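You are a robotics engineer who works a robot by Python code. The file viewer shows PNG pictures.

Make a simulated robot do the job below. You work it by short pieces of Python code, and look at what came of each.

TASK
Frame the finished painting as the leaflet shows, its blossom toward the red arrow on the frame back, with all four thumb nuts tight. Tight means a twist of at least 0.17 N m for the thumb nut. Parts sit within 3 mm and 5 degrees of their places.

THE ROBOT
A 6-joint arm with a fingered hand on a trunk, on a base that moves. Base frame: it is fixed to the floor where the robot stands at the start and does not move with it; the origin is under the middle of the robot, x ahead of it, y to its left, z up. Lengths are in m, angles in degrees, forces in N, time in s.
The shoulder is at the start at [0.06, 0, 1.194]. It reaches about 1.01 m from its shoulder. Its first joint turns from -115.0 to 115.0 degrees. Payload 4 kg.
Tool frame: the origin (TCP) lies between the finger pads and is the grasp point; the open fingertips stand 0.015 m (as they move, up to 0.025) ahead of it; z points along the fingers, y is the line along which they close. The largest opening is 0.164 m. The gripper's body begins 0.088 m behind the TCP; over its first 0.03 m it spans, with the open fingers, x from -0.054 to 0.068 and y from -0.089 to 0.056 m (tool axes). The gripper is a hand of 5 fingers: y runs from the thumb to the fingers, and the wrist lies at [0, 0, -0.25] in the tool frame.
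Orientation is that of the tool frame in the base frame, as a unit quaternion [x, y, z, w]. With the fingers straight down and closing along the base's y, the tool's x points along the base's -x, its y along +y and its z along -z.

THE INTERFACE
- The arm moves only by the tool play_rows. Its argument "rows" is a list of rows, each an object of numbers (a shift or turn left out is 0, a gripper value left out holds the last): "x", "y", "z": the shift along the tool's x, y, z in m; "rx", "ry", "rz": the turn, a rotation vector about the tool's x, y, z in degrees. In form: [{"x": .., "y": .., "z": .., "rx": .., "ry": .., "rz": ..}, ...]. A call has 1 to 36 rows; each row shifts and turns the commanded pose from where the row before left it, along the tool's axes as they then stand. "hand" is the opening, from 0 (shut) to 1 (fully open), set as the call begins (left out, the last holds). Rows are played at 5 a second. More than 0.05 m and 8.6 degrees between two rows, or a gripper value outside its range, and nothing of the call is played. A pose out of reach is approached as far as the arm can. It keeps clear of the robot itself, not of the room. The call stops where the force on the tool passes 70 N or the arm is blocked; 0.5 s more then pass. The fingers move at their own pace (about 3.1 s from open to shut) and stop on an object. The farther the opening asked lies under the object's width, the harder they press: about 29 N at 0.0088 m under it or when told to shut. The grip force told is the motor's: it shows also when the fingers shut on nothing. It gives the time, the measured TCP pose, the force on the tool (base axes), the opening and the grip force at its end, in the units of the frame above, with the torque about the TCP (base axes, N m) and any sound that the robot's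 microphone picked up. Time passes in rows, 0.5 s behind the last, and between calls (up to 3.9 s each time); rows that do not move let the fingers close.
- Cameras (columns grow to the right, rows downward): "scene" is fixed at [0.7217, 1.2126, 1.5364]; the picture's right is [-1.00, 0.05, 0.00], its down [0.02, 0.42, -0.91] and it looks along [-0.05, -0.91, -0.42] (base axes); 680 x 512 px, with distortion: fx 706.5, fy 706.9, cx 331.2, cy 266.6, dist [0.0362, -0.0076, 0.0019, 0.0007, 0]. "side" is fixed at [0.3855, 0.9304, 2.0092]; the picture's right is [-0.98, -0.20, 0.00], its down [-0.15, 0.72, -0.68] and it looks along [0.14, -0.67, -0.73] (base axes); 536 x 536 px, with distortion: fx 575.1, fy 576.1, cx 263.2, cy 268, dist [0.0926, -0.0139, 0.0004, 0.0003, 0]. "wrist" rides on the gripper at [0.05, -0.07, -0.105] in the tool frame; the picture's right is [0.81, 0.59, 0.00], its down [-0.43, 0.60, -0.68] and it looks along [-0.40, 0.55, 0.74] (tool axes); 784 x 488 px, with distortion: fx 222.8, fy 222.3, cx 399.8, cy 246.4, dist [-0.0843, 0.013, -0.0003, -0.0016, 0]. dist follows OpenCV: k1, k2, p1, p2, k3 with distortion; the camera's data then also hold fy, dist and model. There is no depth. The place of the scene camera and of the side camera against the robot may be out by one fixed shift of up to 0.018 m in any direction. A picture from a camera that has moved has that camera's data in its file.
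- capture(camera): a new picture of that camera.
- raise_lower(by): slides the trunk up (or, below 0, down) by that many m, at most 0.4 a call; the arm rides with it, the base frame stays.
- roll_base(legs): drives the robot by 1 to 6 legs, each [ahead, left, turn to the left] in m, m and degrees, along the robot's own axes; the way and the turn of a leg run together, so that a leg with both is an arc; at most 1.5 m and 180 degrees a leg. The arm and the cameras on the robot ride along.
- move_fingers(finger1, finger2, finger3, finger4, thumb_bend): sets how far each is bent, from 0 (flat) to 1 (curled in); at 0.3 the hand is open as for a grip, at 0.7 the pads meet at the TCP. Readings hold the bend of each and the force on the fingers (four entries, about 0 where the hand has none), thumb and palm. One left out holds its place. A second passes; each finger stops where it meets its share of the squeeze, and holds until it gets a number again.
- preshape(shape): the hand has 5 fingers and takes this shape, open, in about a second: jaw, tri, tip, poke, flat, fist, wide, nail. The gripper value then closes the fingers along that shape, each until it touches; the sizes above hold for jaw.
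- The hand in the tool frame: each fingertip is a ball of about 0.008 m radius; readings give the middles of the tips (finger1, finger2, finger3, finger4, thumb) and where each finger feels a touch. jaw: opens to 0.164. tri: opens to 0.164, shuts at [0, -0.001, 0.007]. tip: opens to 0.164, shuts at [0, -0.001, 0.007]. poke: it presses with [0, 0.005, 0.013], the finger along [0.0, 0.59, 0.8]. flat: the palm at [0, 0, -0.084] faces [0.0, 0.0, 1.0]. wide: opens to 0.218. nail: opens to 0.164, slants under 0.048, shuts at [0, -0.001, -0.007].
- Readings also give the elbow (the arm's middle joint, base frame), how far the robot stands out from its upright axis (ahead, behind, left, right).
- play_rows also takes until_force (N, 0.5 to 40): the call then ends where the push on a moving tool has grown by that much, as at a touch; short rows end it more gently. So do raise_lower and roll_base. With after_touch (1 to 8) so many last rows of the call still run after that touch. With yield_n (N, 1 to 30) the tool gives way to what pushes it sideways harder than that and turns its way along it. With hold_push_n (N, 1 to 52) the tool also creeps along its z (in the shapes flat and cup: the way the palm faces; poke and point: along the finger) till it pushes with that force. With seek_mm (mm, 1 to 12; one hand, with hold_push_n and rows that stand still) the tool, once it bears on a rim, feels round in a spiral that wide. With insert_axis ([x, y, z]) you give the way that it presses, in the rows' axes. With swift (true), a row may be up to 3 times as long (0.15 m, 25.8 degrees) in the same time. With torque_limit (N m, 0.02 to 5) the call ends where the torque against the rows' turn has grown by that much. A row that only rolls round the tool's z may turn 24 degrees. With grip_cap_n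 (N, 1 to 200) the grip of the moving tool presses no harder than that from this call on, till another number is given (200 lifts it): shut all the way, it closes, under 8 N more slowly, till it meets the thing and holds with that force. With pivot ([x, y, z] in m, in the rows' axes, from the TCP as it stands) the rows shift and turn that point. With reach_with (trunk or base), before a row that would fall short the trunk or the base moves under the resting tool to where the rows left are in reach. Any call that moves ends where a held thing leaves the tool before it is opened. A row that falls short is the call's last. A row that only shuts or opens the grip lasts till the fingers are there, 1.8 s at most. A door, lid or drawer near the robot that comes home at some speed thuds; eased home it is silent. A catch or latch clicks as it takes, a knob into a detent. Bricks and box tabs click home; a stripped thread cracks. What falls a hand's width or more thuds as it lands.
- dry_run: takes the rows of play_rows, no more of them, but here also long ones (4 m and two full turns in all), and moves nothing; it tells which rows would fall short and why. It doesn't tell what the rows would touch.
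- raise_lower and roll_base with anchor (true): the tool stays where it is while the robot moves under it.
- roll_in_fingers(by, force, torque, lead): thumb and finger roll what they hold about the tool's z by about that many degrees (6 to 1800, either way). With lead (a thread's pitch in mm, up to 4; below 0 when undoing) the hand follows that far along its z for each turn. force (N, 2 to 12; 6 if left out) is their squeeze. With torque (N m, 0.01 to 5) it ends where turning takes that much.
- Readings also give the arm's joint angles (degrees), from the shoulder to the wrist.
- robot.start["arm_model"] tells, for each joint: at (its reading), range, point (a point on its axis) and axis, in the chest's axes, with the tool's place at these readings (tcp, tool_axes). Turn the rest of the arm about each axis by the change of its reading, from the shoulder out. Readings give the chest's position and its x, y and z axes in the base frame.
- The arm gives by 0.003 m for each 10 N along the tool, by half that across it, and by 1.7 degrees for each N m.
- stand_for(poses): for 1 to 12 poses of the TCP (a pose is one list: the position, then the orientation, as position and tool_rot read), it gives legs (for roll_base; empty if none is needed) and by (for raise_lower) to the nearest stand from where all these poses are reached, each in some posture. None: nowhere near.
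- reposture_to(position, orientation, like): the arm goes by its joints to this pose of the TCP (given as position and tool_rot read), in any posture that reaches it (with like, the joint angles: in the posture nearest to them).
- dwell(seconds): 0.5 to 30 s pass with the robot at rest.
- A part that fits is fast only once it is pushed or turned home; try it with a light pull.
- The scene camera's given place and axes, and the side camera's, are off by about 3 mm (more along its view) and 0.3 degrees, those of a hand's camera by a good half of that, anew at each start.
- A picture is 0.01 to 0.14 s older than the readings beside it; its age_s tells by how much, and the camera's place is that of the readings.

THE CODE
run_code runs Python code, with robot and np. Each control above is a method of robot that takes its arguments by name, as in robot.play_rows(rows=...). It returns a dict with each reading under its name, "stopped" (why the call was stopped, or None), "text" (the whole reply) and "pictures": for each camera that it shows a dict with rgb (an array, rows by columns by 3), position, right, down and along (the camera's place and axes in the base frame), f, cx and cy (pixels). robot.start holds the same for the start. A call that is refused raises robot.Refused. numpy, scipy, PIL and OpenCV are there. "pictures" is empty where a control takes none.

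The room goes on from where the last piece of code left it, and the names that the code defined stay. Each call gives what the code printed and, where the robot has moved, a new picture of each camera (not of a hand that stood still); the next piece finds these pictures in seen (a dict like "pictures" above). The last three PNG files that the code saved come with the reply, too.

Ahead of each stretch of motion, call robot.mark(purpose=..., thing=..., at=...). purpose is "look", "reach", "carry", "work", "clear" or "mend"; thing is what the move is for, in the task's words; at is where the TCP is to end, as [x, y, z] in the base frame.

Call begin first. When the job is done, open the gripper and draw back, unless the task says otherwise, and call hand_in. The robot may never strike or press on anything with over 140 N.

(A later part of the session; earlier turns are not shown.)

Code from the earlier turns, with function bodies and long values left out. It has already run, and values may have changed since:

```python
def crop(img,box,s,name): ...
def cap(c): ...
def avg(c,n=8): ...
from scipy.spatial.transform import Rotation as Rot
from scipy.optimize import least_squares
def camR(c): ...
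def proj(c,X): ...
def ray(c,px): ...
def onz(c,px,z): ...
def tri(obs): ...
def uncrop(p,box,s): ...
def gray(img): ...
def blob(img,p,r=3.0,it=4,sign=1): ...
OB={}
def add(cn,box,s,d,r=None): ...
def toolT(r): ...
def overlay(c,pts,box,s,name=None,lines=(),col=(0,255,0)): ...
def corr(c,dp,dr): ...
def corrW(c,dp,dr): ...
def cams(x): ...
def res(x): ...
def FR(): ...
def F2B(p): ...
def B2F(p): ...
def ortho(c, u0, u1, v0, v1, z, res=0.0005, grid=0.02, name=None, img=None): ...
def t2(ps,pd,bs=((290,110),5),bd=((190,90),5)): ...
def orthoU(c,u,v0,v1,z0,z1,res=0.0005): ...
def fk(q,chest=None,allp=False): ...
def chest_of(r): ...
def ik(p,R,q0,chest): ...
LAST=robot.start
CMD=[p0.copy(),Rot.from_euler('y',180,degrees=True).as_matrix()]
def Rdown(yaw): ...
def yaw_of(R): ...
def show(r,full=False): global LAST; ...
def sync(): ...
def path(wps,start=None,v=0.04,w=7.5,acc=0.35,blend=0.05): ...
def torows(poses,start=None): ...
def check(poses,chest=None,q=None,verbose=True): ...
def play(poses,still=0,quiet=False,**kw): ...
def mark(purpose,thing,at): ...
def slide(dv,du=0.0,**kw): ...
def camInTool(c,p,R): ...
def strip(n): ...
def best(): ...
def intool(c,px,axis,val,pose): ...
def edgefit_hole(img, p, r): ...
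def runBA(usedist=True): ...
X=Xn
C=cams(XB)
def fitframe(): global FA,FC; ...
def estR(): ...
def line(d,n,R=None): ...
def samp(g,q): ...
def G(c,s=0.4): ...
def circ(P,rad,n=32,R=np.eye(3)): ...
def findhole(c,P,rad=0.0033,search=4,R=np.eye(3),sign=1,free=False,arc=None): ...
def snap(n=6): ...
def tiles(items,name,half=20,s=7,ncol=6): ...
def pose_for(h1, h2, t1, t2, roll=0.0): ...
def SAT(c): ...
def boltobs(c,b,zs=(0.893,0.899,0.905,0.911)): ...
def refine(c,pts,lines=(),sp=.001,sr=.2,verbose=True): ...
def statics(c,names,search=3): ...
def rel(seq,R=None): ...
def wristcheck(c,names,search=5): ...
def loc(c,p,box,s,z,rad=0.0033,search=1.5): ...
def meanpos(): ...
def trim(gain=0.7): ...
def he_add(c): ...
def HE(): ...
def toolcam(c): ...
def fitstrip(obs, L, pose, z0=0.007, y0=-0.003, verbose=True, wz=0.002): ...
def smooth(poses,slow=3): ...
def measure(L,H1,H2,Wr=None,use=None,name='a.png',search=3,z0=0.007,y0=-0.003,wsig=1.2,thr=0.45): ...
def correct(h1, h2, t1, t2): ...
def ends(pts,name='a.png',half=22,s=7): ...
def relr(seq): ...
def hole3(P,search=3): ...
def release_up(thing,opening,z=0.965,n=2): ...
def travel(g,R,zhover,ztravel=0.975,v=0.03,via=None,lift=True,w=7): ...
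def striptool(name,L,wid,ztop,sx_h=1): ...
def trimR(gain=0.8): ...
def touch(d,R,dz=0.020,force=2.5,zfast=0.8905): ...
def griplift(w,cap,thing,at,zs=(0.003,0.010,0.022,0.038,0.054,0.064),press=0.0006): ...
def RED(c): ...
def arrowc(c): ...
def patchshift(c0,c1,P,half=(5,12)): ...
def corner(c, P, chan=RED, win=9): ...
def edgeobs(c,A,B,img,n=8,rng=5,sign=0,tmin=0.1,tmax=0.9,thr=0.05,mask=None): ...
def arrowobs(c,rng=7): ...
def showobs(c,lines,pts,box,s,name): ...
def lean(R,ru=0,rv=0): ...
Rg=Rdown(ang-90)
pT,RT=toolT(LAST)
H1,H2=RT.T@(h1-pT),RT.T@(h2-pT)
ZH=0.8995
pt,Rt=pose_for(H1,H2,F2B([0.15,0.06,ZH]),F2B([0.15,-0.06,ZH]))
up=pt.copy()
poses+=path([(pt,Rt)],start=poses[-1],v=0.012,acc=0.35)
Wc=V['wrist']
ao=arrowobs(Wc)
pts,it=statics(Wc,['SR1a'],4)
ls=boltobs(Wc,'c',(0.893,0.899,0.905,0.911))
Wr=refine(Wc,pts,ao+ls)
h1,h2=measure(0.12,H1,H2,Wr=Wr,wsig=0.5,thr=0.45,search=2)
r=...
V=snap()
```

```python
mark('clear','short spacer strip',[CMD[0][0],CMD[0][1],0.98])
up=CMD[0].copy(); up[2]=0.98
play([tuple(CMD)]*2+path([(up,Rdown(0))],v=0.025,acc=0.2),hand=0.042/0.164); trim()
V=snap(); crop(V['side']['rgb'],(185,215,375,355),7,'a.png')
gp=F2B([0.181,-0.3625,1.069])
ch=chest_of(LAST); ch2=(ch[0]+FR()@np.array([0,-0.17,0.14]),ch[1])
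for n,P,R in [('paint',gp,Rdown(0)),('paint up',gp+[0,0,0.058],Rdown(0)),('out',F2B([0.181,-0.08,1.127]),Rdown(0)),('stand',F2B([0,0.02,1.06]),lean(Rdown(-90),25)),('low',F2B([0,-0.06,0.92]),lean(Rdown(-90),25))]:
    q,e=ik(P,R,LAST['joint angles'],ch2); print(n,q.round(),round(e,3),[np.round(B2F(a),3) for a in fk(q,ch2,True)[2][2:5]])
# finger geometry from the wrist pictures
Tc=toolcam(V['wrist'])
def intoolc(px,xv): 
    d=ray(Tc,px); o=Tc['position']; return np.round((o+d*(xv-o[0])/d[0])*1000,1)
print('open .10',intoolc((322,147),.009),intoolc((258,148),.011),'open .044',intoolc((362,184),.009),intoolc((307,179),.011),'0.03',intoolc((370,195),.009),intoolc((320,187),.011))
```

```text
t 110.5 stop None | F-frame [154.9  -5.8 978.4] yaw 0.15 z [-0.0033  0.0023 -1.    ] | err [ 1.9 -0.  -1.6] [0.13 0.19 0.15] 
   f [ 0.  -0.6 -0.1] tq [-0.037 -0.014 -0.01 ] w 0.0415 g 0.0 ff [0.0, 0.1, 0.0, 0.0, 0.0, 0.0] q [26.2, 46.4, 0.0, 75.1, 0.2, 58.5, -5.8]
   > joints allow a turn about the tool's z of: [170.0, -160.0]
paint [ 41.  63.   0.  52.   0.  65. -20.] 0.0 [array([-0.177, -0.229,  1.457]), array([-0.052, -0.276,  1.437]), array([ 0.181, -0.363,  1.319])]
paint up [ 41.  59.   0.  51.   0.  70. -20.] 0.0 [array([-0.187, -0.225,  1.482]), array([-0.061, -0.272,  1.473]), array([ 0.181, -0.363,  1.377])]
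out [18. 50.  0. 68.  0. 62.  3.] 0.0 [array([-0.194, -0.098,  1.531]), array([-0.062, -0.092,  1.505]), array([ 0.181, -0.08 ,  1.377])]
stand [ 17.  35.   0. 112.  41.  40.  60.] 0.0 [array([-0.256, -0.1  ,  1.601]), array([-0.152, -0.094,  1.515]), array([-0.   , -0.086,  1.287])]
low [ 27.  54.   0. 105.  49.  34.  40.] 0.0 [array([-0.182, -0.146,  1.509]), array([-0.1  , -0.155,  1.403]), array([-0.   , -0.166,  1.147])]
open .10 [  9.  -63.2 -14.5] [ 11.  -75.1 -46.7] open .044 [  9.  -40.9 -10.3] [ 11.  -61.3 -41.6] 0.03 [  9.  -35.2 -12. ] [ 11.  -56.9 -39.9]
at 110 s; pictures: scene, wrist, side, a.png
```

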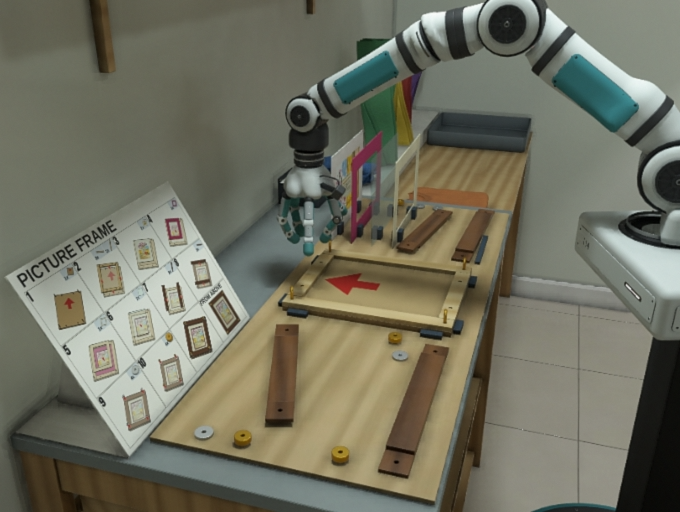

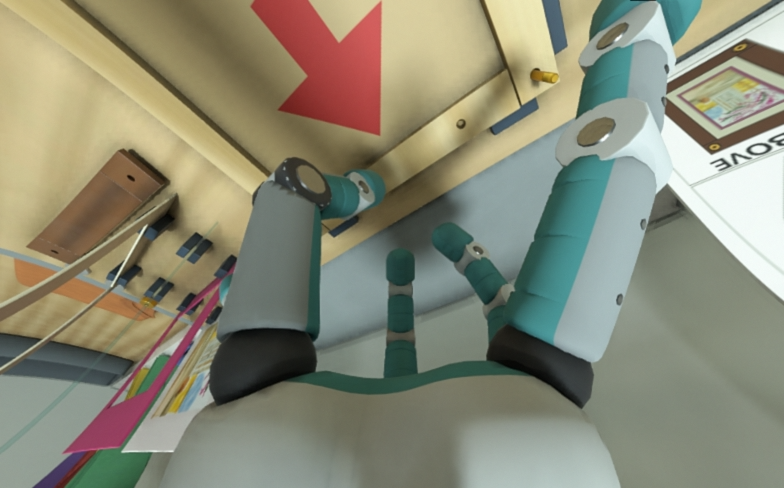

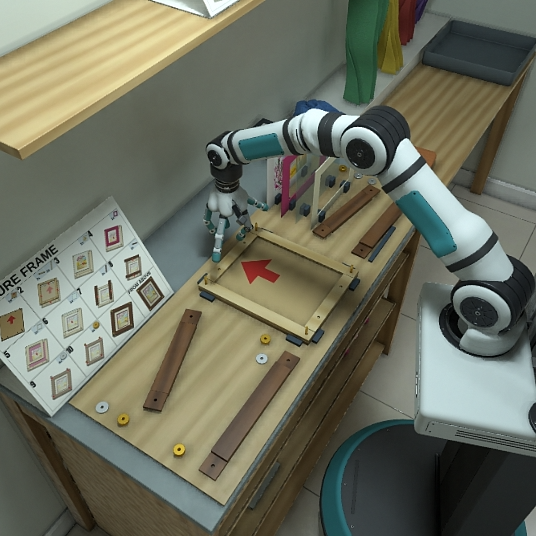

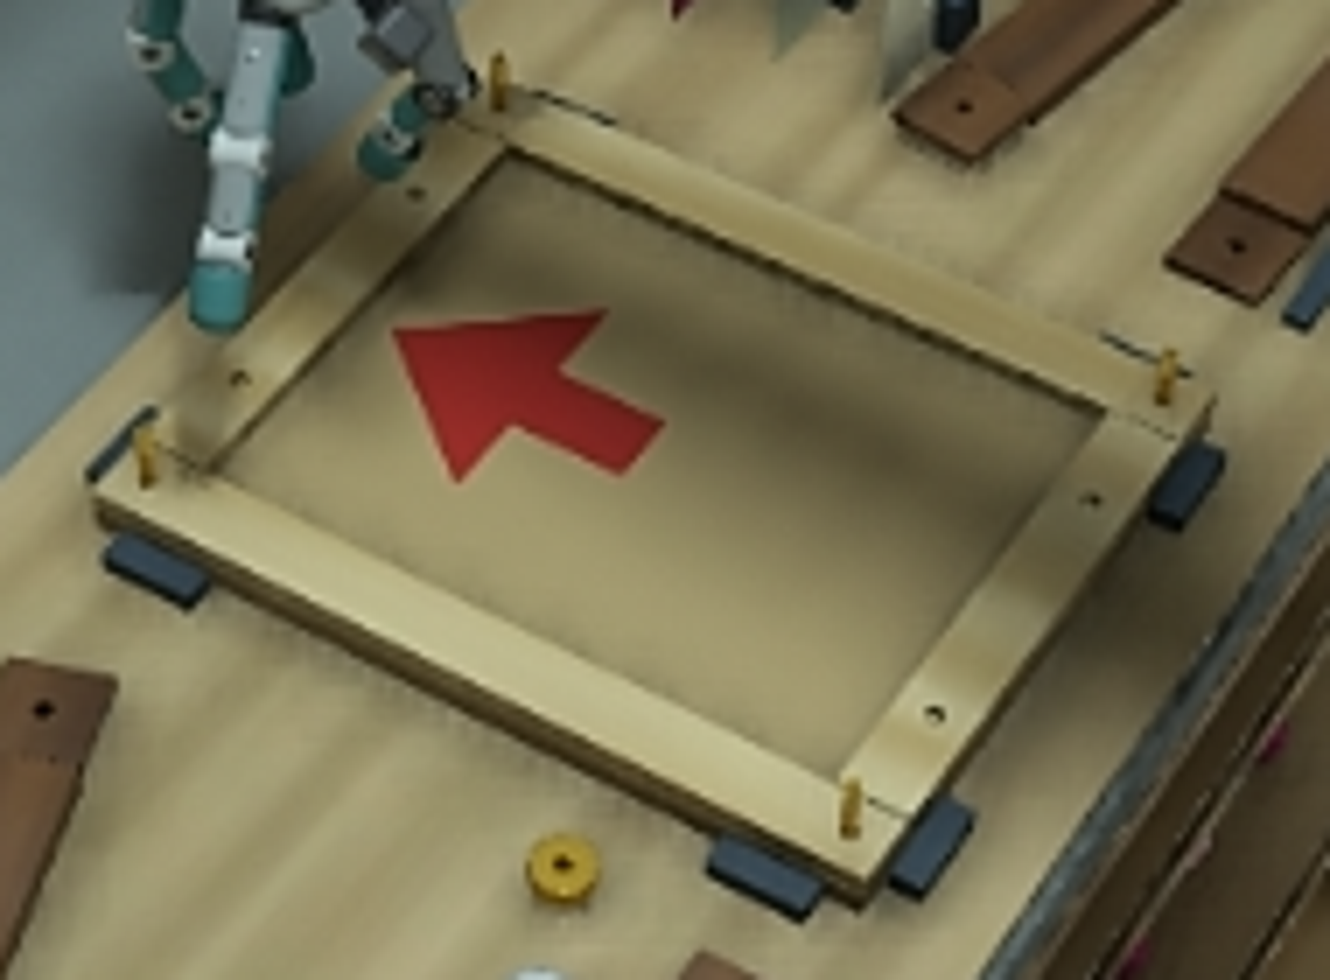

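```python
def onplane(c,px,axis,val):
    o=B2F(c['position']); d=ray(c,px)@FR(); return o+d*(val-o[axis])/d[axis]
print('brackets',onplane(C['scene'],(108,72),0,0.39),onplane(C['scene'],(310,13),0,0.39))
mark('reach','painting',gp)
r=robot.raise_lower(by=0.14); CMD[0]=CMD[0]+[0,0,0.14]; show(r)
keepR=CMD[1].copy(); slide(-0.17,0); CMD[1]=estR(); CMD[0]=meanpos()
hov=gp.copy(); hov[2]=1.105
mid=F2B([0.181,-0.34,1.12])
ps=path([(mid,Rdown(0)),(hov,Rdown(0))],v=0.022,acc=0.25,blend=0.03); Q,E=check(ps)
if E.max()<0.05:
    play(ps,hand=0.024/0.164,still=1); trim(); print(LAST['fingertips'])
    V=snap(); he_add(V['wrist'])
    SH=lambda u,v0=-0.229,v1=-0.496:[F2B([u,v,z]) for v,z in [(v0,0.869),(v0,1.076),(v1,1.076),(v1,0.869),(v0,0.869)]]
    overlay(V['wrist'],[],(0,0,784,400),2.3,'a.png',lines=[SH(u) for u in (0.18,0.13,0.08,0.03)])
```

```text
brackets [0.39   0.2764 1.3337] [ 0.39   -0.6903  1.3349]
t 112.7 stop None | F-frame [ 155.4   -5.9 1117.6] yaw 0.15 z [-0.0033  0.0023 -1.    ] | err [ 1.1 -0.2 -1.7] [0.13 0.19 0.15] 
   f [-0.1 -0.5 -0.1] tq [-0.008  0.05   0.01 ] w 0.0415 g 0.1 ff [0.0, 0.0, 0.0, 0.0, 0.0, 0.1] q [26.2, 46.5, 0.0, 75.0, 0.2, 58.5, -5.8]
t 114.7 stop None | F-frame [ 155.4 -176.2 1118.8] yaw -0.01 z [-0.0006 -0.0044 -1.    ] | err [ 1.  -0.5 -0.5] [-0.25  0.04 -0.01] 
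   f [ 0.1 -0.3  0.2] tq [-0.026  0.012  0.02 ] w 0.0415 g 0.0 ff [0.1, 0.0, 0.1, 0.0, 0.0, 0.0] q [26.2, 46.4, 0.0, 75.2, -0.2, 58.4, -5.6]
base [-0.0088, -0.0187, -0.2] chest F [-0.5468 -0.1339  1.3342] [[1.0, -0.0038, -0.0017], [0.0038, 1.0, 0.0007], [0.0017, -0.0007, 1.0]]
ik: maxerr 0.000 min [ 27.  47.   0.  51.  -0.  59. -20.] max [41. 61.  0. 75.  0. 68. -6.] step [2. 2. 0. 4. 0. 2. 2.] n 12
t 118.2 stop None | F-frame [ 181.3 -364.  1104.7] yaw -0.01 z [-0.0006 -0.0044 -1.    ] | err [ 0.3 -1.5 -0.3] [-0.25  0.04 -0.01] 
   f [0.1 0.  0.9] tq [ 0.004 -0.009 -0.02 ] w 0.0235 g 0.1 ff [0.0, 0.1, 0.0, 0.0, 0.1, 0.0] q [40.9, 60.5, 0.0, 51.8, -0.1, 67.6, -20.4]
   > joints allow a turn about the tool's z of: [190.0, -150.0]
[[0.1128, -0.0364, -0.0112], [0.0123, 0.016, 0.0077], [-0.0124, 0.0159, 0.007], [-0.113, -0.0368, -0.0101], [0.0008, -0.0198, 0.007]]
at 118 s; pictures: scene, wrist, side, a.png
```

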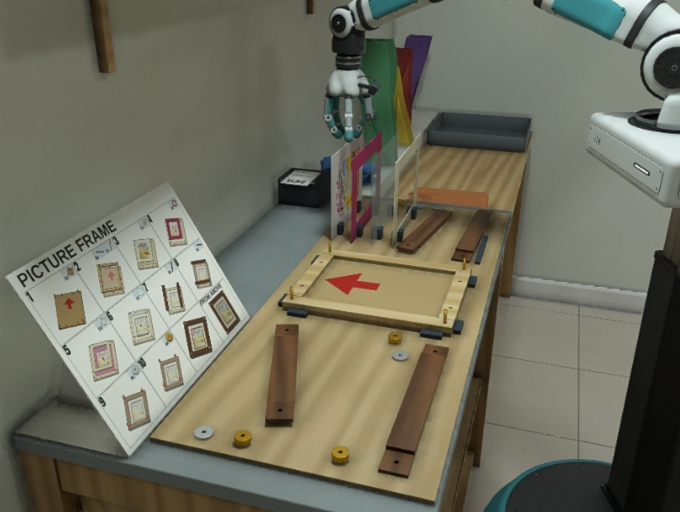

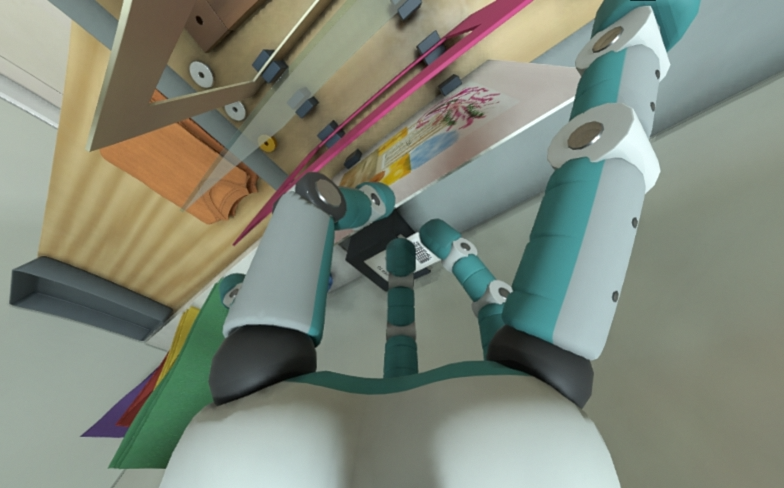

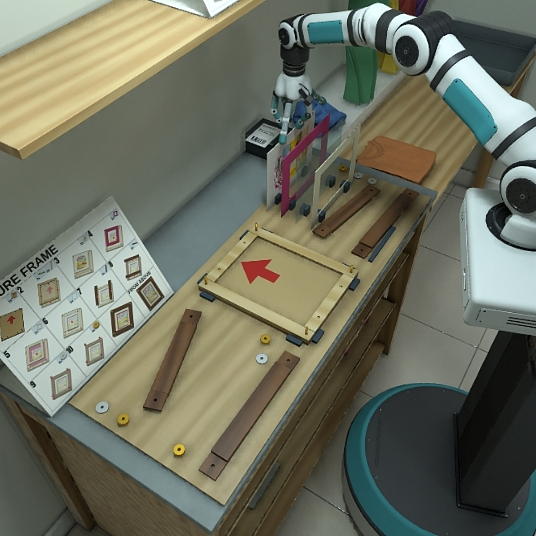

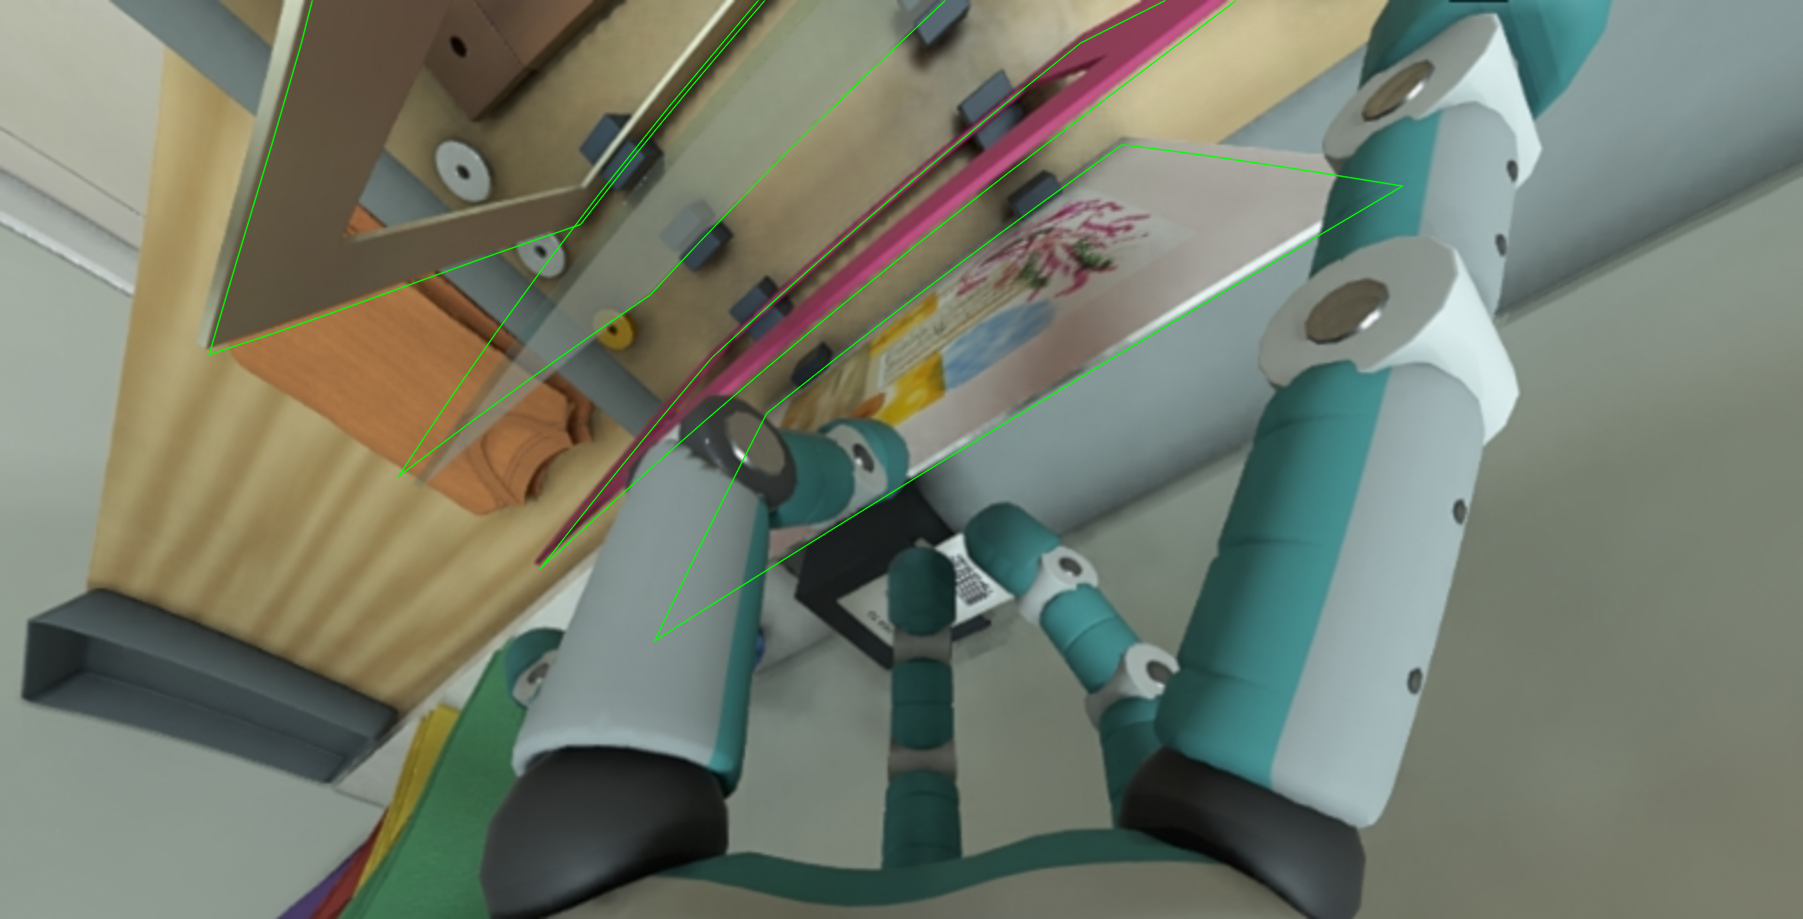

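```python
VR=V
Tc=toolcam(V['wrist']); zt=meanpos()[2]-1.076
for px in [(1300,232),(1200,294),(1000,417),(930,462)]:
    print(np.round(onz(Tc,uncrop(px,(0,0),2.3),zt)*1000,1))
print('pane far top',B2F(onz(V['wrist'],uncrop((423,486),(0,0),2.3),1.076)),'mag',B2F(onz(V['wrist'],uncrop((538,565),(0,0),2.3),1.076)),'cream',B2F(onz(V['wrist'],uncrop((205,346),(0,0),2.3),1.076)))
for k,px,z,rad in [('W3',(541,252),0.8725,.003),('W4',(463,172),0.8725,.003),('N4',(613,329),0.8805,.0027)]:
    a,qa=loc(V['wrist'],px,(0,0),2.3,z,rad); b=onz(C['side'],OB[k]['side'],z); print(k,B2F(a),B2F(b)); X[k]=b
print(B2F(loc(V['wrist'],(459,46),(0,0),2.3,0.8808)[0]),B2F(X['SR2b']))
im=overlay(Tc,[],(330,60,620,260),5,'a.png',lines=[[[x,-0.002,zt] for x in (-0.13,0.13)]])
crop(V['scene']['rgb'],(310,90,400,180),10,'b.png')
```

```text
[111.4  -4.1  29. ]
[87.  -3.7 29. ]
[30.3 -3.5 29. ]
[ 6.3 -3.1 29. ]
pane far top [ 0.087  -0.4932  1.076 ] mag [ 0.1288 -0.495   1.076 ] cream [ 0.029  -0.4937  1.076 ]
W3 [ 0.0234 -0.5262  0.8725] [ 0.0232 -0.5238  0.8725]
W4 [-0.0261 -0.5235  0.8725] [-0.0251 -0.5221  0.8725]
N4 [ 0.079  -0.5267  0.8805] [ 0.0796 -0.5248  0.8805]
[-0.0472 -0.4685  0.8808] [-0.0458 -0.4678  0.8808]
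at 118 s; pictures: a.png, b.png
```

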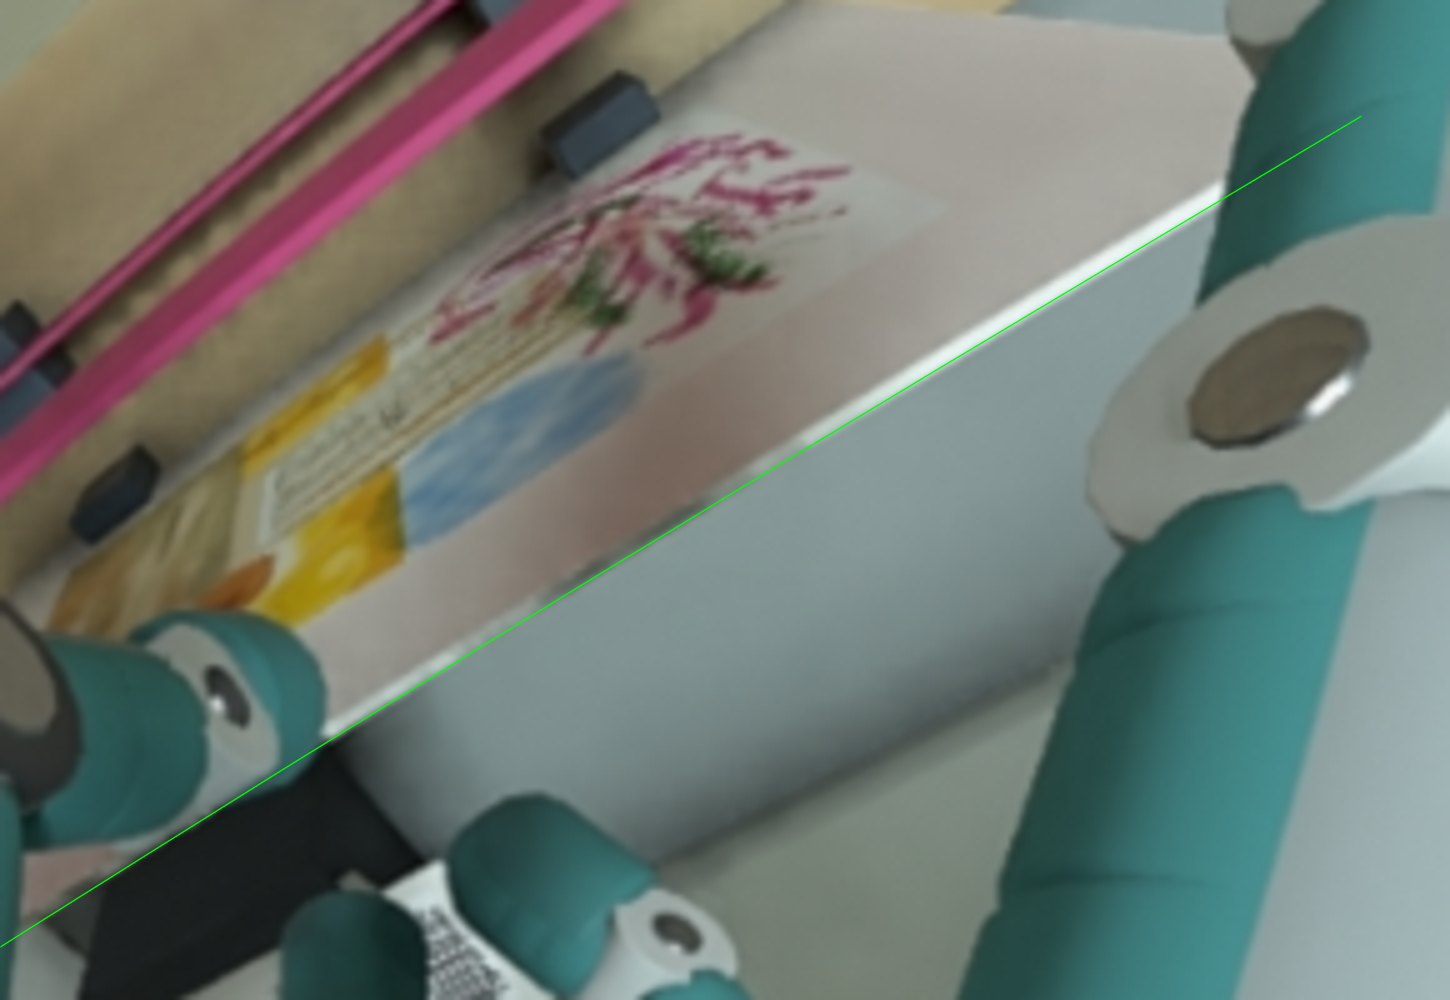

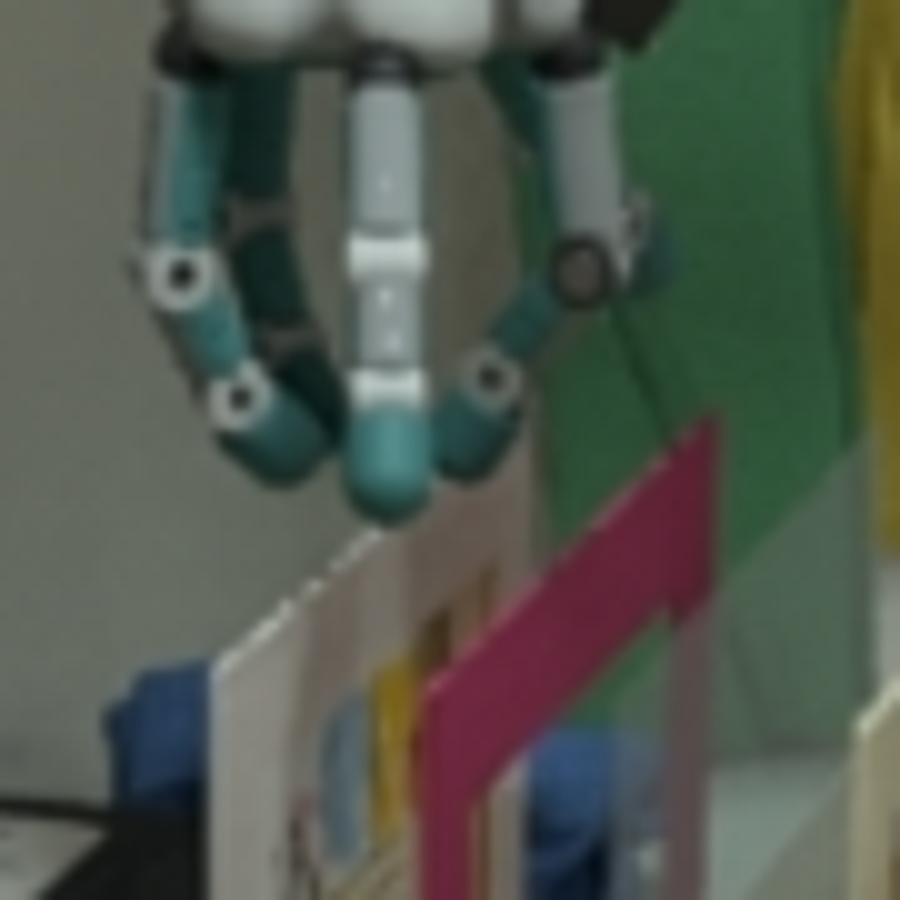

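```python
def sheetgrip(du,dv,thing,cap=15,zg=1.069):
    dz=(meanpos()[2]-zg)*1000
    seq=[(du*min(1,z/8),dv*min(1,z/8),-z) for z in np.array([0.1,0.3,0.5,0.68,0.82,0.93,1.0])*dz]
    r=play(rel(seq,Rdown(0)),until_force=4)
    if r['stopped']: return False
    r=play([],still=4,hand=0,grip_cap_n=cap); print(r['fingertips'])
    mark('carry',thing,F2B([0,-0.07,0.92]))
    r=play([(CMD[0]+[0,0,z],CMD[1]) for z in (0.003,0.009,0.018,0.029,0.04,0.05,0.056,0.058)]); print(r['fingertips'])
    return True
ok=sheetgrip(-2,1.5,'painting')
V=snap(); he_add(V['wrist'])
crop(V['scene']['rgb'],(300,70,430,260),6,'a.png'); crop(V['side']['rgb'],(240,60,380,230),7,'b.png')
```

```text
t 120.2 stop None | F-frame [ 179.8 -360.6 1067.7] yaw -0.01 z [-0.0023 -0.0033 -1.    ] | err [ 1.   0.9 -1.3] [-0.19  0.13 -0.01] 
   f [-0.3  0.6 -0.2] tq [-0.028 -0.011 -0.02 ] w 0.0235 g 0.0 ff [0.0, 0.0, 0.0, 0.0, 0.1, 0.0] q [40.8, 62.9, 0.0, 52.7, -0.1, 64.3, -20.3]
   > joints allow a turn about the tool's z of: [190.0, -150.0]
t 122.1 stop None | F-frame [ 179.8 -360.4 1068.2] yaw -0.01 z [-0.0006 -0.0044 -1.    ] | err [ 1.   1.1 -0.8] [-0.25  0.04 -0.01] 
   f [ 0.  -0.9 -0.2] tq [-0.047 -0.018  0.   ] w 0.0002 g 14.9 ff [0.1, 0.0, 14.0, 0.0, 13.7, 0.0] q [40.8, 62.8, 0.0, 52.9, -0.2, 64.1, -20.2]
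   > mean force: [-0.02, 0.08, 0.06]
   > touch: [-, -, [-0.0031, 0.0013, 0.0101], -, [-0.0004, -0.0025, 0.006]]
   > joints allow a turn about the tool's z of: [190.0, -150.0]
[[0.1007, -0.0317, -0.0008], [0.0058, 0.0049, 0.0066], [-0.005, 0.0051, 0.0098], [-0.0969, -0.0319, 0.0026], [0.0001, -0.0066, 0.0059]]
t 124.1 stop None | F-frame [ 180.7 -358.9 1127.4] yaw -0.01 z [ 0.0005 -0.0028 -1.    ] | err [1.9 2.7 0.4] [-0.16 -0.03 -0.01] 
   f [-0.2  0.  -1.6] tq [0.025 0.02  0.04 ] w 0.0002 g 15.1 ff [0.1, 12.0, 13.4, 0.0, 14.4, 0.0] q [40.8, 58.5, 0.0, 52.1, -0.1, 69.3, -20.2]
   > touch: [-, [0.0036, 0.001, 0.0075], [-0.0032, 0.0019, 0.0086], -, [-0.0003, -0.0016, 0.007]]
   > joints allow a turn about the tool's z of: [190.0, -150.0]
[[0.0892, -0.0287, 0.0048], [0.0058, 0.0049, 0.0066], [-0.005, 0.0051, 0.0098], [-0.0956, -0.0305, 0.0026], [0.0001, -0.0066, 0.0059]]
at 124 s; pictures: scene, wrist, side, a.png, b.png
```

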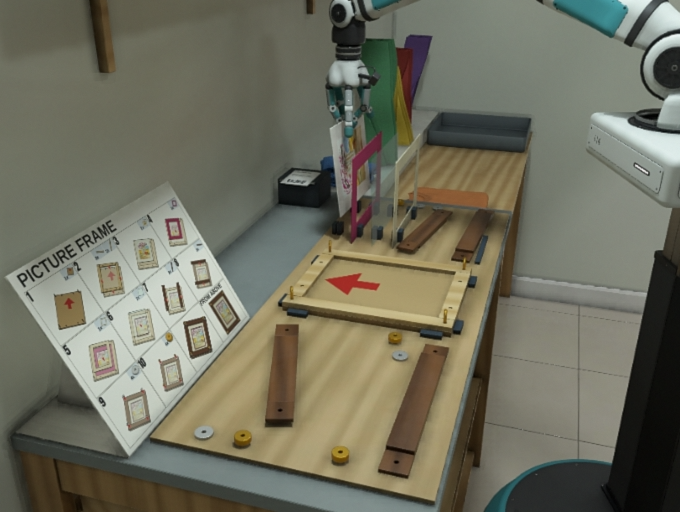

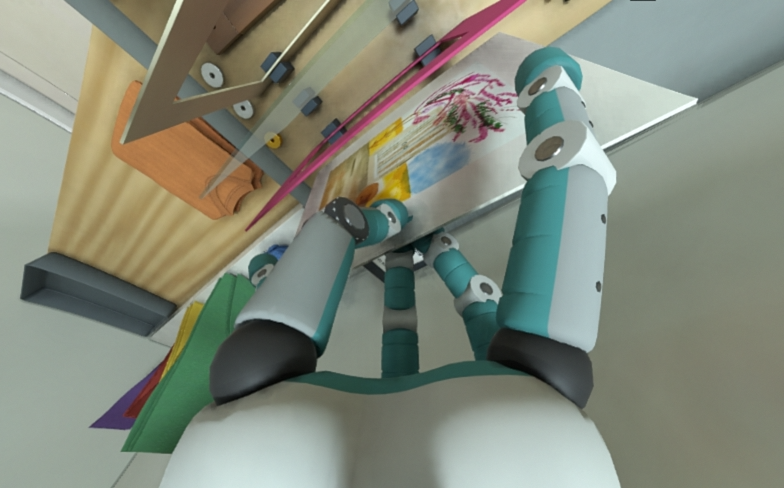

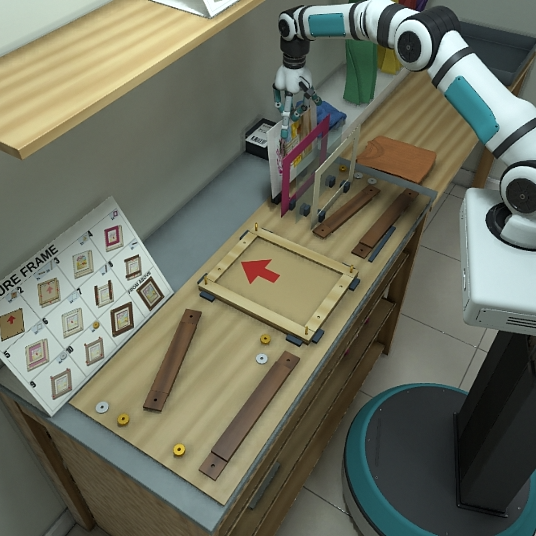

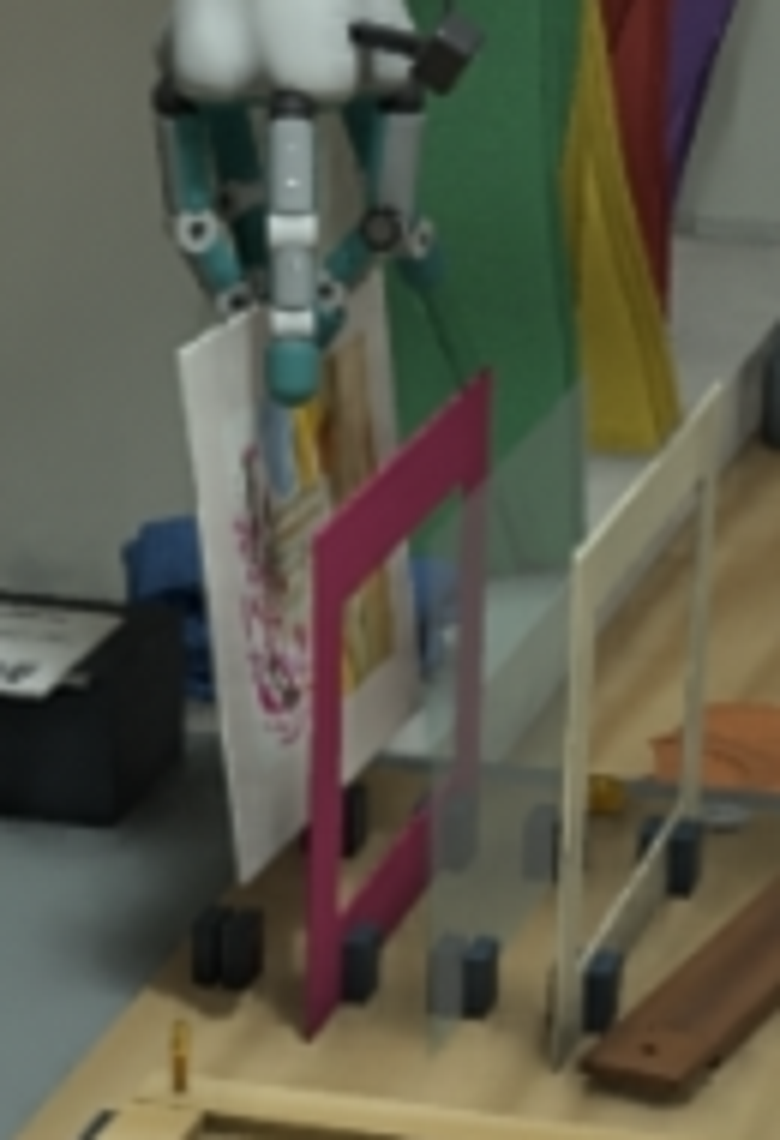

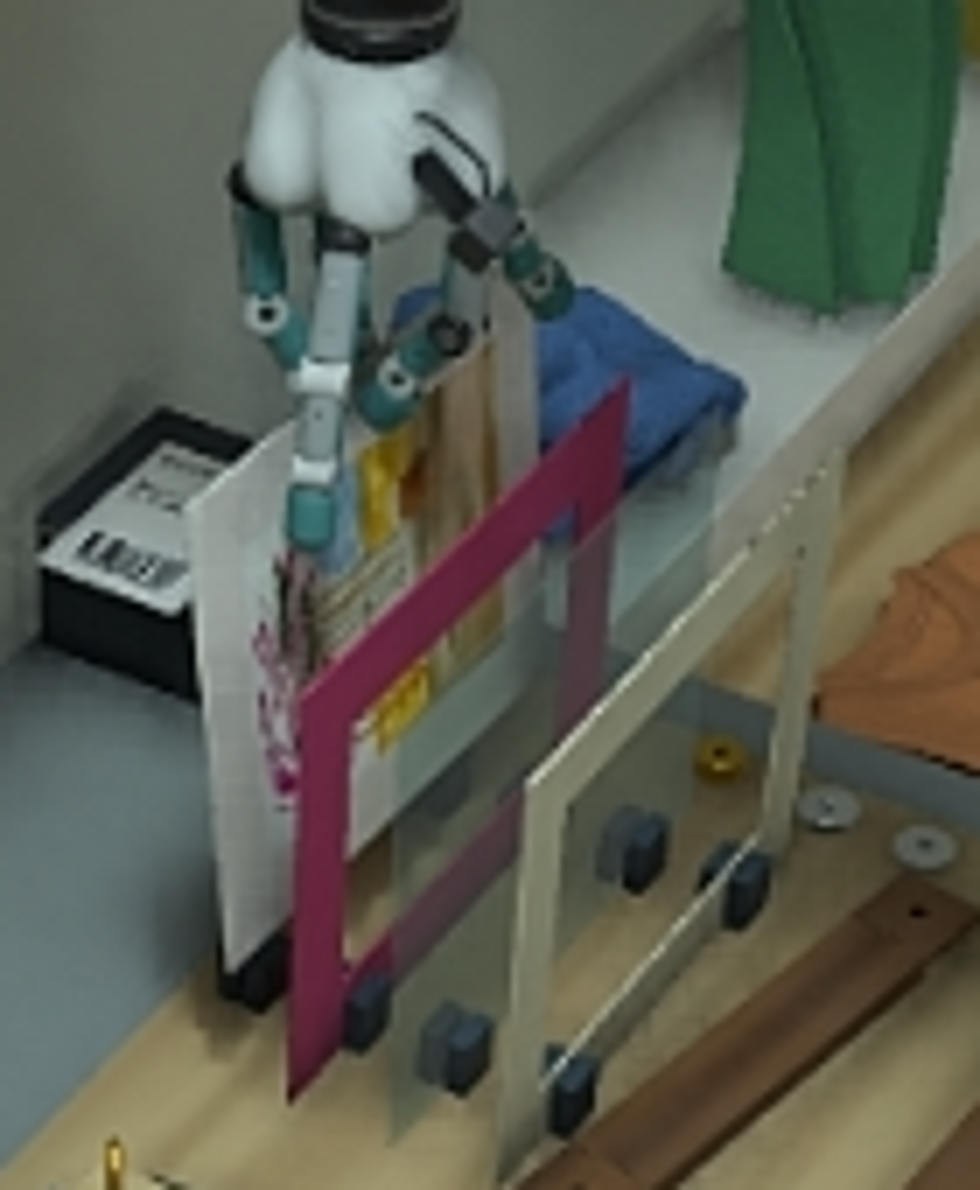

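```python
SW,SHh=0.267,0.207
def sheetpts(z,pose,W_=None,H_=None):
    # z: top-edge middle (tool), rotation vector (tool); corners: tn(+x top), tf(-x top), bf, bn
    W_=W_ or SW; H_=H_ or SHh
    R=Rot.from_rotvec(z[3:6]).as_matrix(); L=np.array([[W_/2,0,0],[-W_/2,0,0],[-W_/2,0,H_],[W_/2,0,H_]])
    return pose[0]+(z[:3]+L@R.T)@pose[1].T
def fitsheet(z0,pose,cobs=(),eobs=(),dims=False,verbose=True):
    def f(z):
        P=sheetpts(z,pose,*(z[6:8] if dims else ())); r=[(z[:3]-z0[:3])/0.01,(z[3:6]-z0[3:6])/0.1]
        if dims: r.append((z[6:8]-[SW,SHh])/0.003)
        for c,i,q,sg in cobs: r.append((proj(c,P[i])-q)/sg)
        for c,i,t,q,n,sg in eobs: r.append([(proj(c,P[i]+(P[(i+1)%4]-P[i])*t)-q)@n/sg])
        return np.concatenate(r)
    s=least_squares(f,np.concatenate([z0[:6],[SW,SHh] if dims else []]),x_scale=1e-3,loss='soft_l1'); z=s.x
    if verbose:
        print('sheet in tool',np.round(z[:3]*1000,1),np.round(np.degrees(z[3:6]),2),z[6:],'rms',np.sqrt(np.mean(s.fun[8:]**2)).round(2)); print(np.round(B2F(sheetpts(z,pose,*(z[6:8] if dims else ())))*1000,1))
    return z
pose=(meanpos(),estR())
cobs=[(V['scene'],0,uncrop((180,351),(300,70),6),.3),(V['scene'],3,uncrop((240,886),(300,70),6),.3),(V['scene'],1,uncrop((381,262),(300,70),6),.6),(V['side'],0,uncrop((187,507),(240,60),7),.3),(V['side'],3,uncrop((226,972),(240,60),7),.3),(V['wrist'],0,np.array([697,101.]),2),(V['wrist'],3,np.array([499,33.]),1.5)]
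zs=fitsheet(np.array([0,-0.001,-0.007,0,0,0.]),pose,cobs,dims=True)
P=sheetpts(zs,pose,*zs[6:8]); L=[list(P)+[P[0]]]
overlay(V['wrist'],[],(200,0,784,300),3,'a.png',lines=L); overlay(V['scene'],[],(300,70,430,260),5,'b.png',lines=L);
```

```text
sheet in tool [ 0.1  1.2 -6.9] [7.64 2.96 0.7 ] [0.2661 0.2085] rms 2.15
[[ 183.2 -226.8 1141.1]
 [ 179.  -492.6 1128.2]
 [ 151.3 -482.1  921.9]
 [ 155.5 -216.4  934.8]]
at 124 s; pictures: a.png, b.png
```

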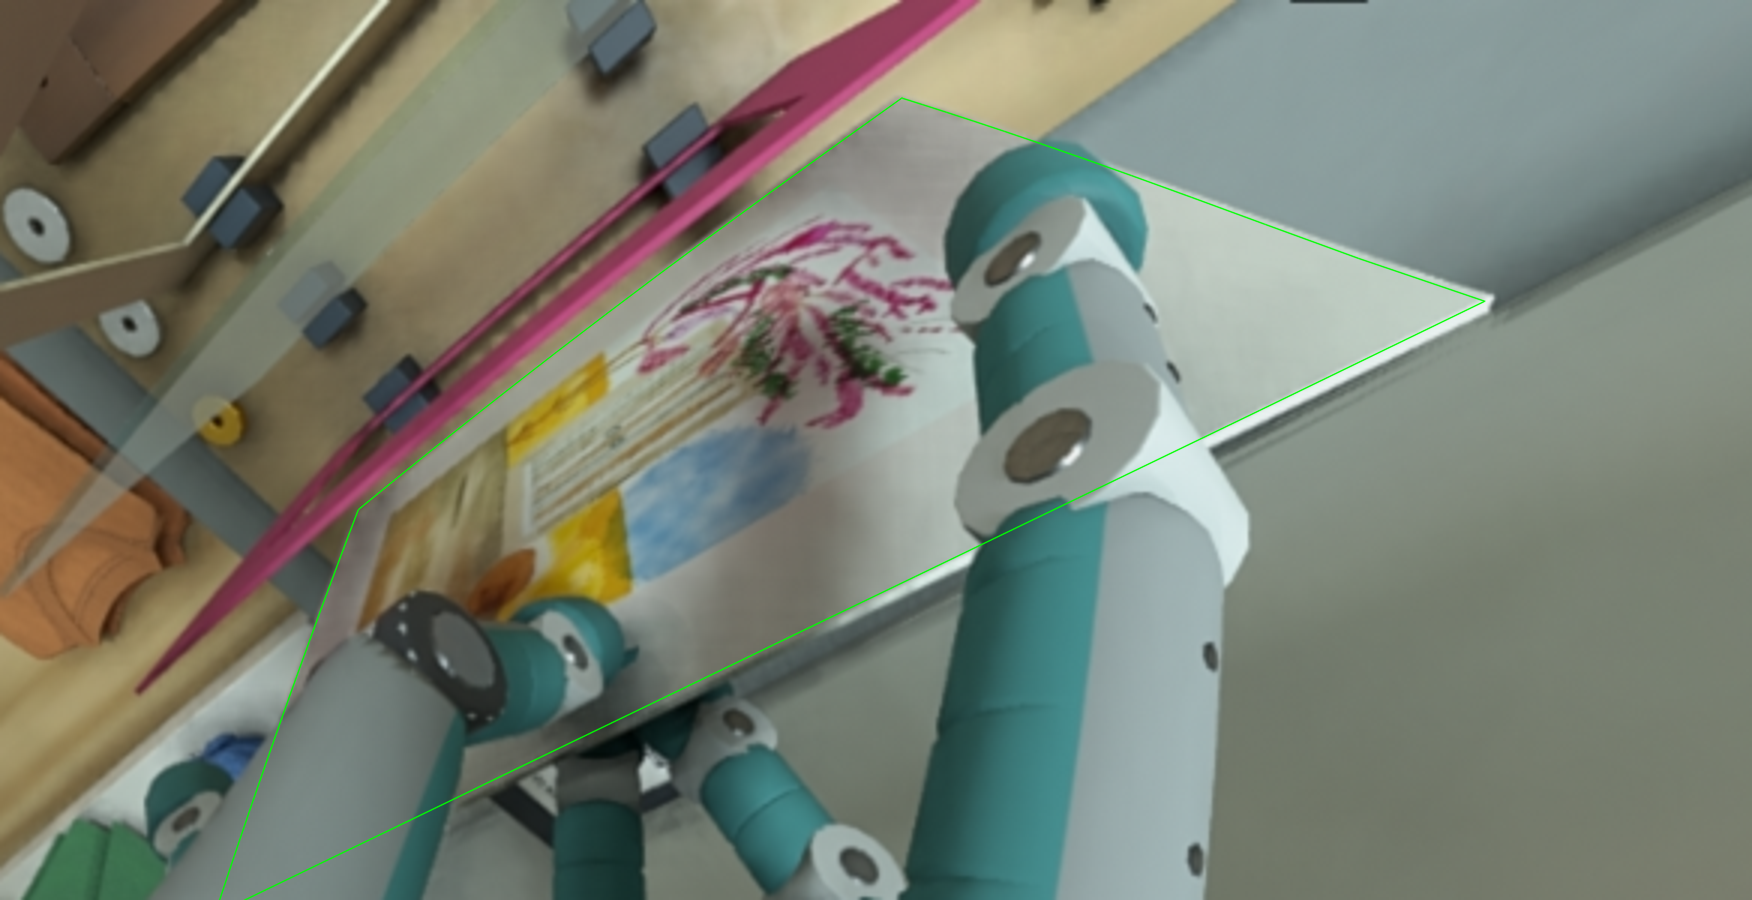

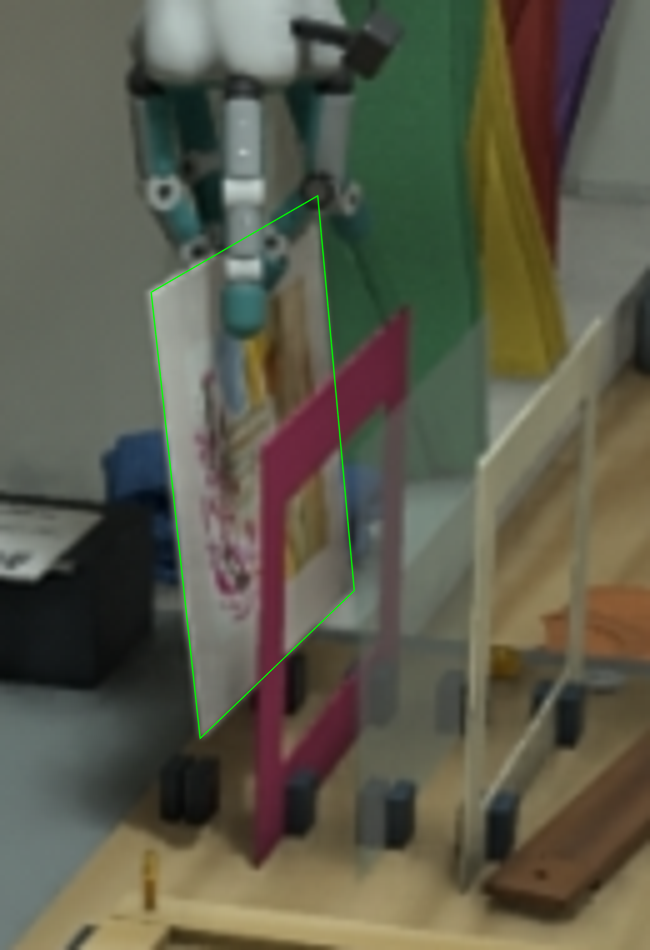

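```python
def sheet_target(zs,vb,zb,tilt,ub=0.0):
    # tool pose for: bottom edge along u at (ub,vb,zb), sheet leaning 'tilt' deg from upright, top toward -v
    Rs=lean(Rdown(-90),ru=tilt); Rin=Rot.from_rotvec(zs[3:6]).as_matrix(); R=Rs@Rin.T
    top=F2B([ub,vb,zb])-Rs[:,2]*SHh
    return top-R@zs[:3],R
def carry_sheet(zs,u0,vb=0.092,zb=0.897,tilt=18):
    Rin=Rot.from_rotvec(zs[3:6]).as_matrix(); Rlev=Rdown(0)@Rot.from_rotvec([0,zs[4],zs[5]]).as_matrix().T
    pt,Rt=sheet_target(zs,vb,zb,tilt); up,_=sheet_target(zs,vb-0.01,0.935,tilt)
    z0=1.135
    Rm=lean(Rdown(-45),0)@Rot.from_rotvec([0,zs[4],zs[5]]).as_matrix().T
    wps=[(F2B([u0,-0.30,z0]),Rlev),(F2B([u0,-0.085,z0]),Rlev),(F2B([u0*0.5,-0.01,z0]),Rm),(up,Rt)]
    ps=path(wps,v=0.028,w=7,acc=0.2,blend=0.03); ps+=path([(pt,Rt)],start=ps[-1],v=0.012,acc=0.3)
    # clearances of the sheet's corners
    low=min(sheetpts(zs,p)[:,2].min() for p in ps[3:-6]); print('lowest on the way',round(low,4))
    Q,E=check(ps); assert E.max()<0.05
    return ps
trim()
ps=carry_sheet(zs,0.182)
for p in ps[::3]: print(np.round(B2F(sheetpts(zs,p))[:, :]*1000).astype(int).tolist())
play(ps,still=1); trim(); trimR()
V=snap(); he_add(V['wrist']); pose=(meanpos(),estR())
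P=sheetpts(zs,pose); L=[list(P)+[P[0]]]
overlay(V['wrist'],[],(100,0,784,330),2.5,'a.png',lines=L); overlay(V['scene'],[],(270,170,490,340),6,'b.png',lines=L);overlay(V['side'],[],(180,180,370,350),7,'c.png',lines=L);
```

```text
lowest on the way 0.9327
ik: maxerr 0.000 min [  9.  27.   0.  53.  -3.  43. -20.] max [ 40.  58.   0. 108.  16.  69.  89.] step [2. 2. 0. 3. 3. 2. 8.] n 33
[[183, -221, 1141], [179, -488, 1129], [152, -478, 924], [155, -212, 936]]
[[183, -171, 1141], [182, -438, 1140], [155, -437, 935], [156, -170, 936]]
[[184, -88, 1142], [183, -355, 1142], [155, -355, 937], [156, -88, 937]]
[[184, -5, 1142], [183, -272, 1142], [155, -272, 937], [156, -5, 937]]
[[185, 60, 1142], [148, -204, 1142], [121, -201, 937], [158, 64, 937]]
[[190, 80, 1142], [61, -155, 1142], [37, -142, 937], [166, 93, 937]]
[[184, 78, 1141], [-19, -96, 1140], [-38, -72, 935], [165, 102, 937]]
[[167, 51, 1139], [-83, -41, 1134], [-97, 5, 933], [154, 97, 937]]
[[142, 25, 1134], [-125, 6, 1132], [-128, 67, 934], [138, 86, 936]]
[[134, 19, 1129], [-133, 19, 1129], [-133, 83, 932], [134, 83, 932]]
[[134, 26, 1103], [-133, 26, 1103], [-133, 90, 906], [134, 90, 906]]
t 131.6 stop None | F-frame [  -1.5   30.2 1086. ] yaw -88.77 z [-0.0486  0.1751 -0.9833] | err [-1.  -0.2 -1.3] [-0.23 -0.18  0.29] 
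   f [ 0.4  0.6 -0.7] tq [-0.037 -0.014  0.02 ] w 0.0002 g 15.3 ff [0.1, 12.2, 13.1, 0.0, 15.5, 0.0] q [9.5, 31.5, 0.0, 107.9, 15.8, 42.6, 87.7]
   > touch: [-, [0.0037, 0.002, 0.0064], [-0.0027, 0.0008, 0.0091], -, [-0.0002, -0.0039, 0.0066]]
   > joints allow a turn about the tool's z of: [80.0, -260.0]
at 132 s; pictures: scene, wrist, side, a.png, b.png, c.png
```

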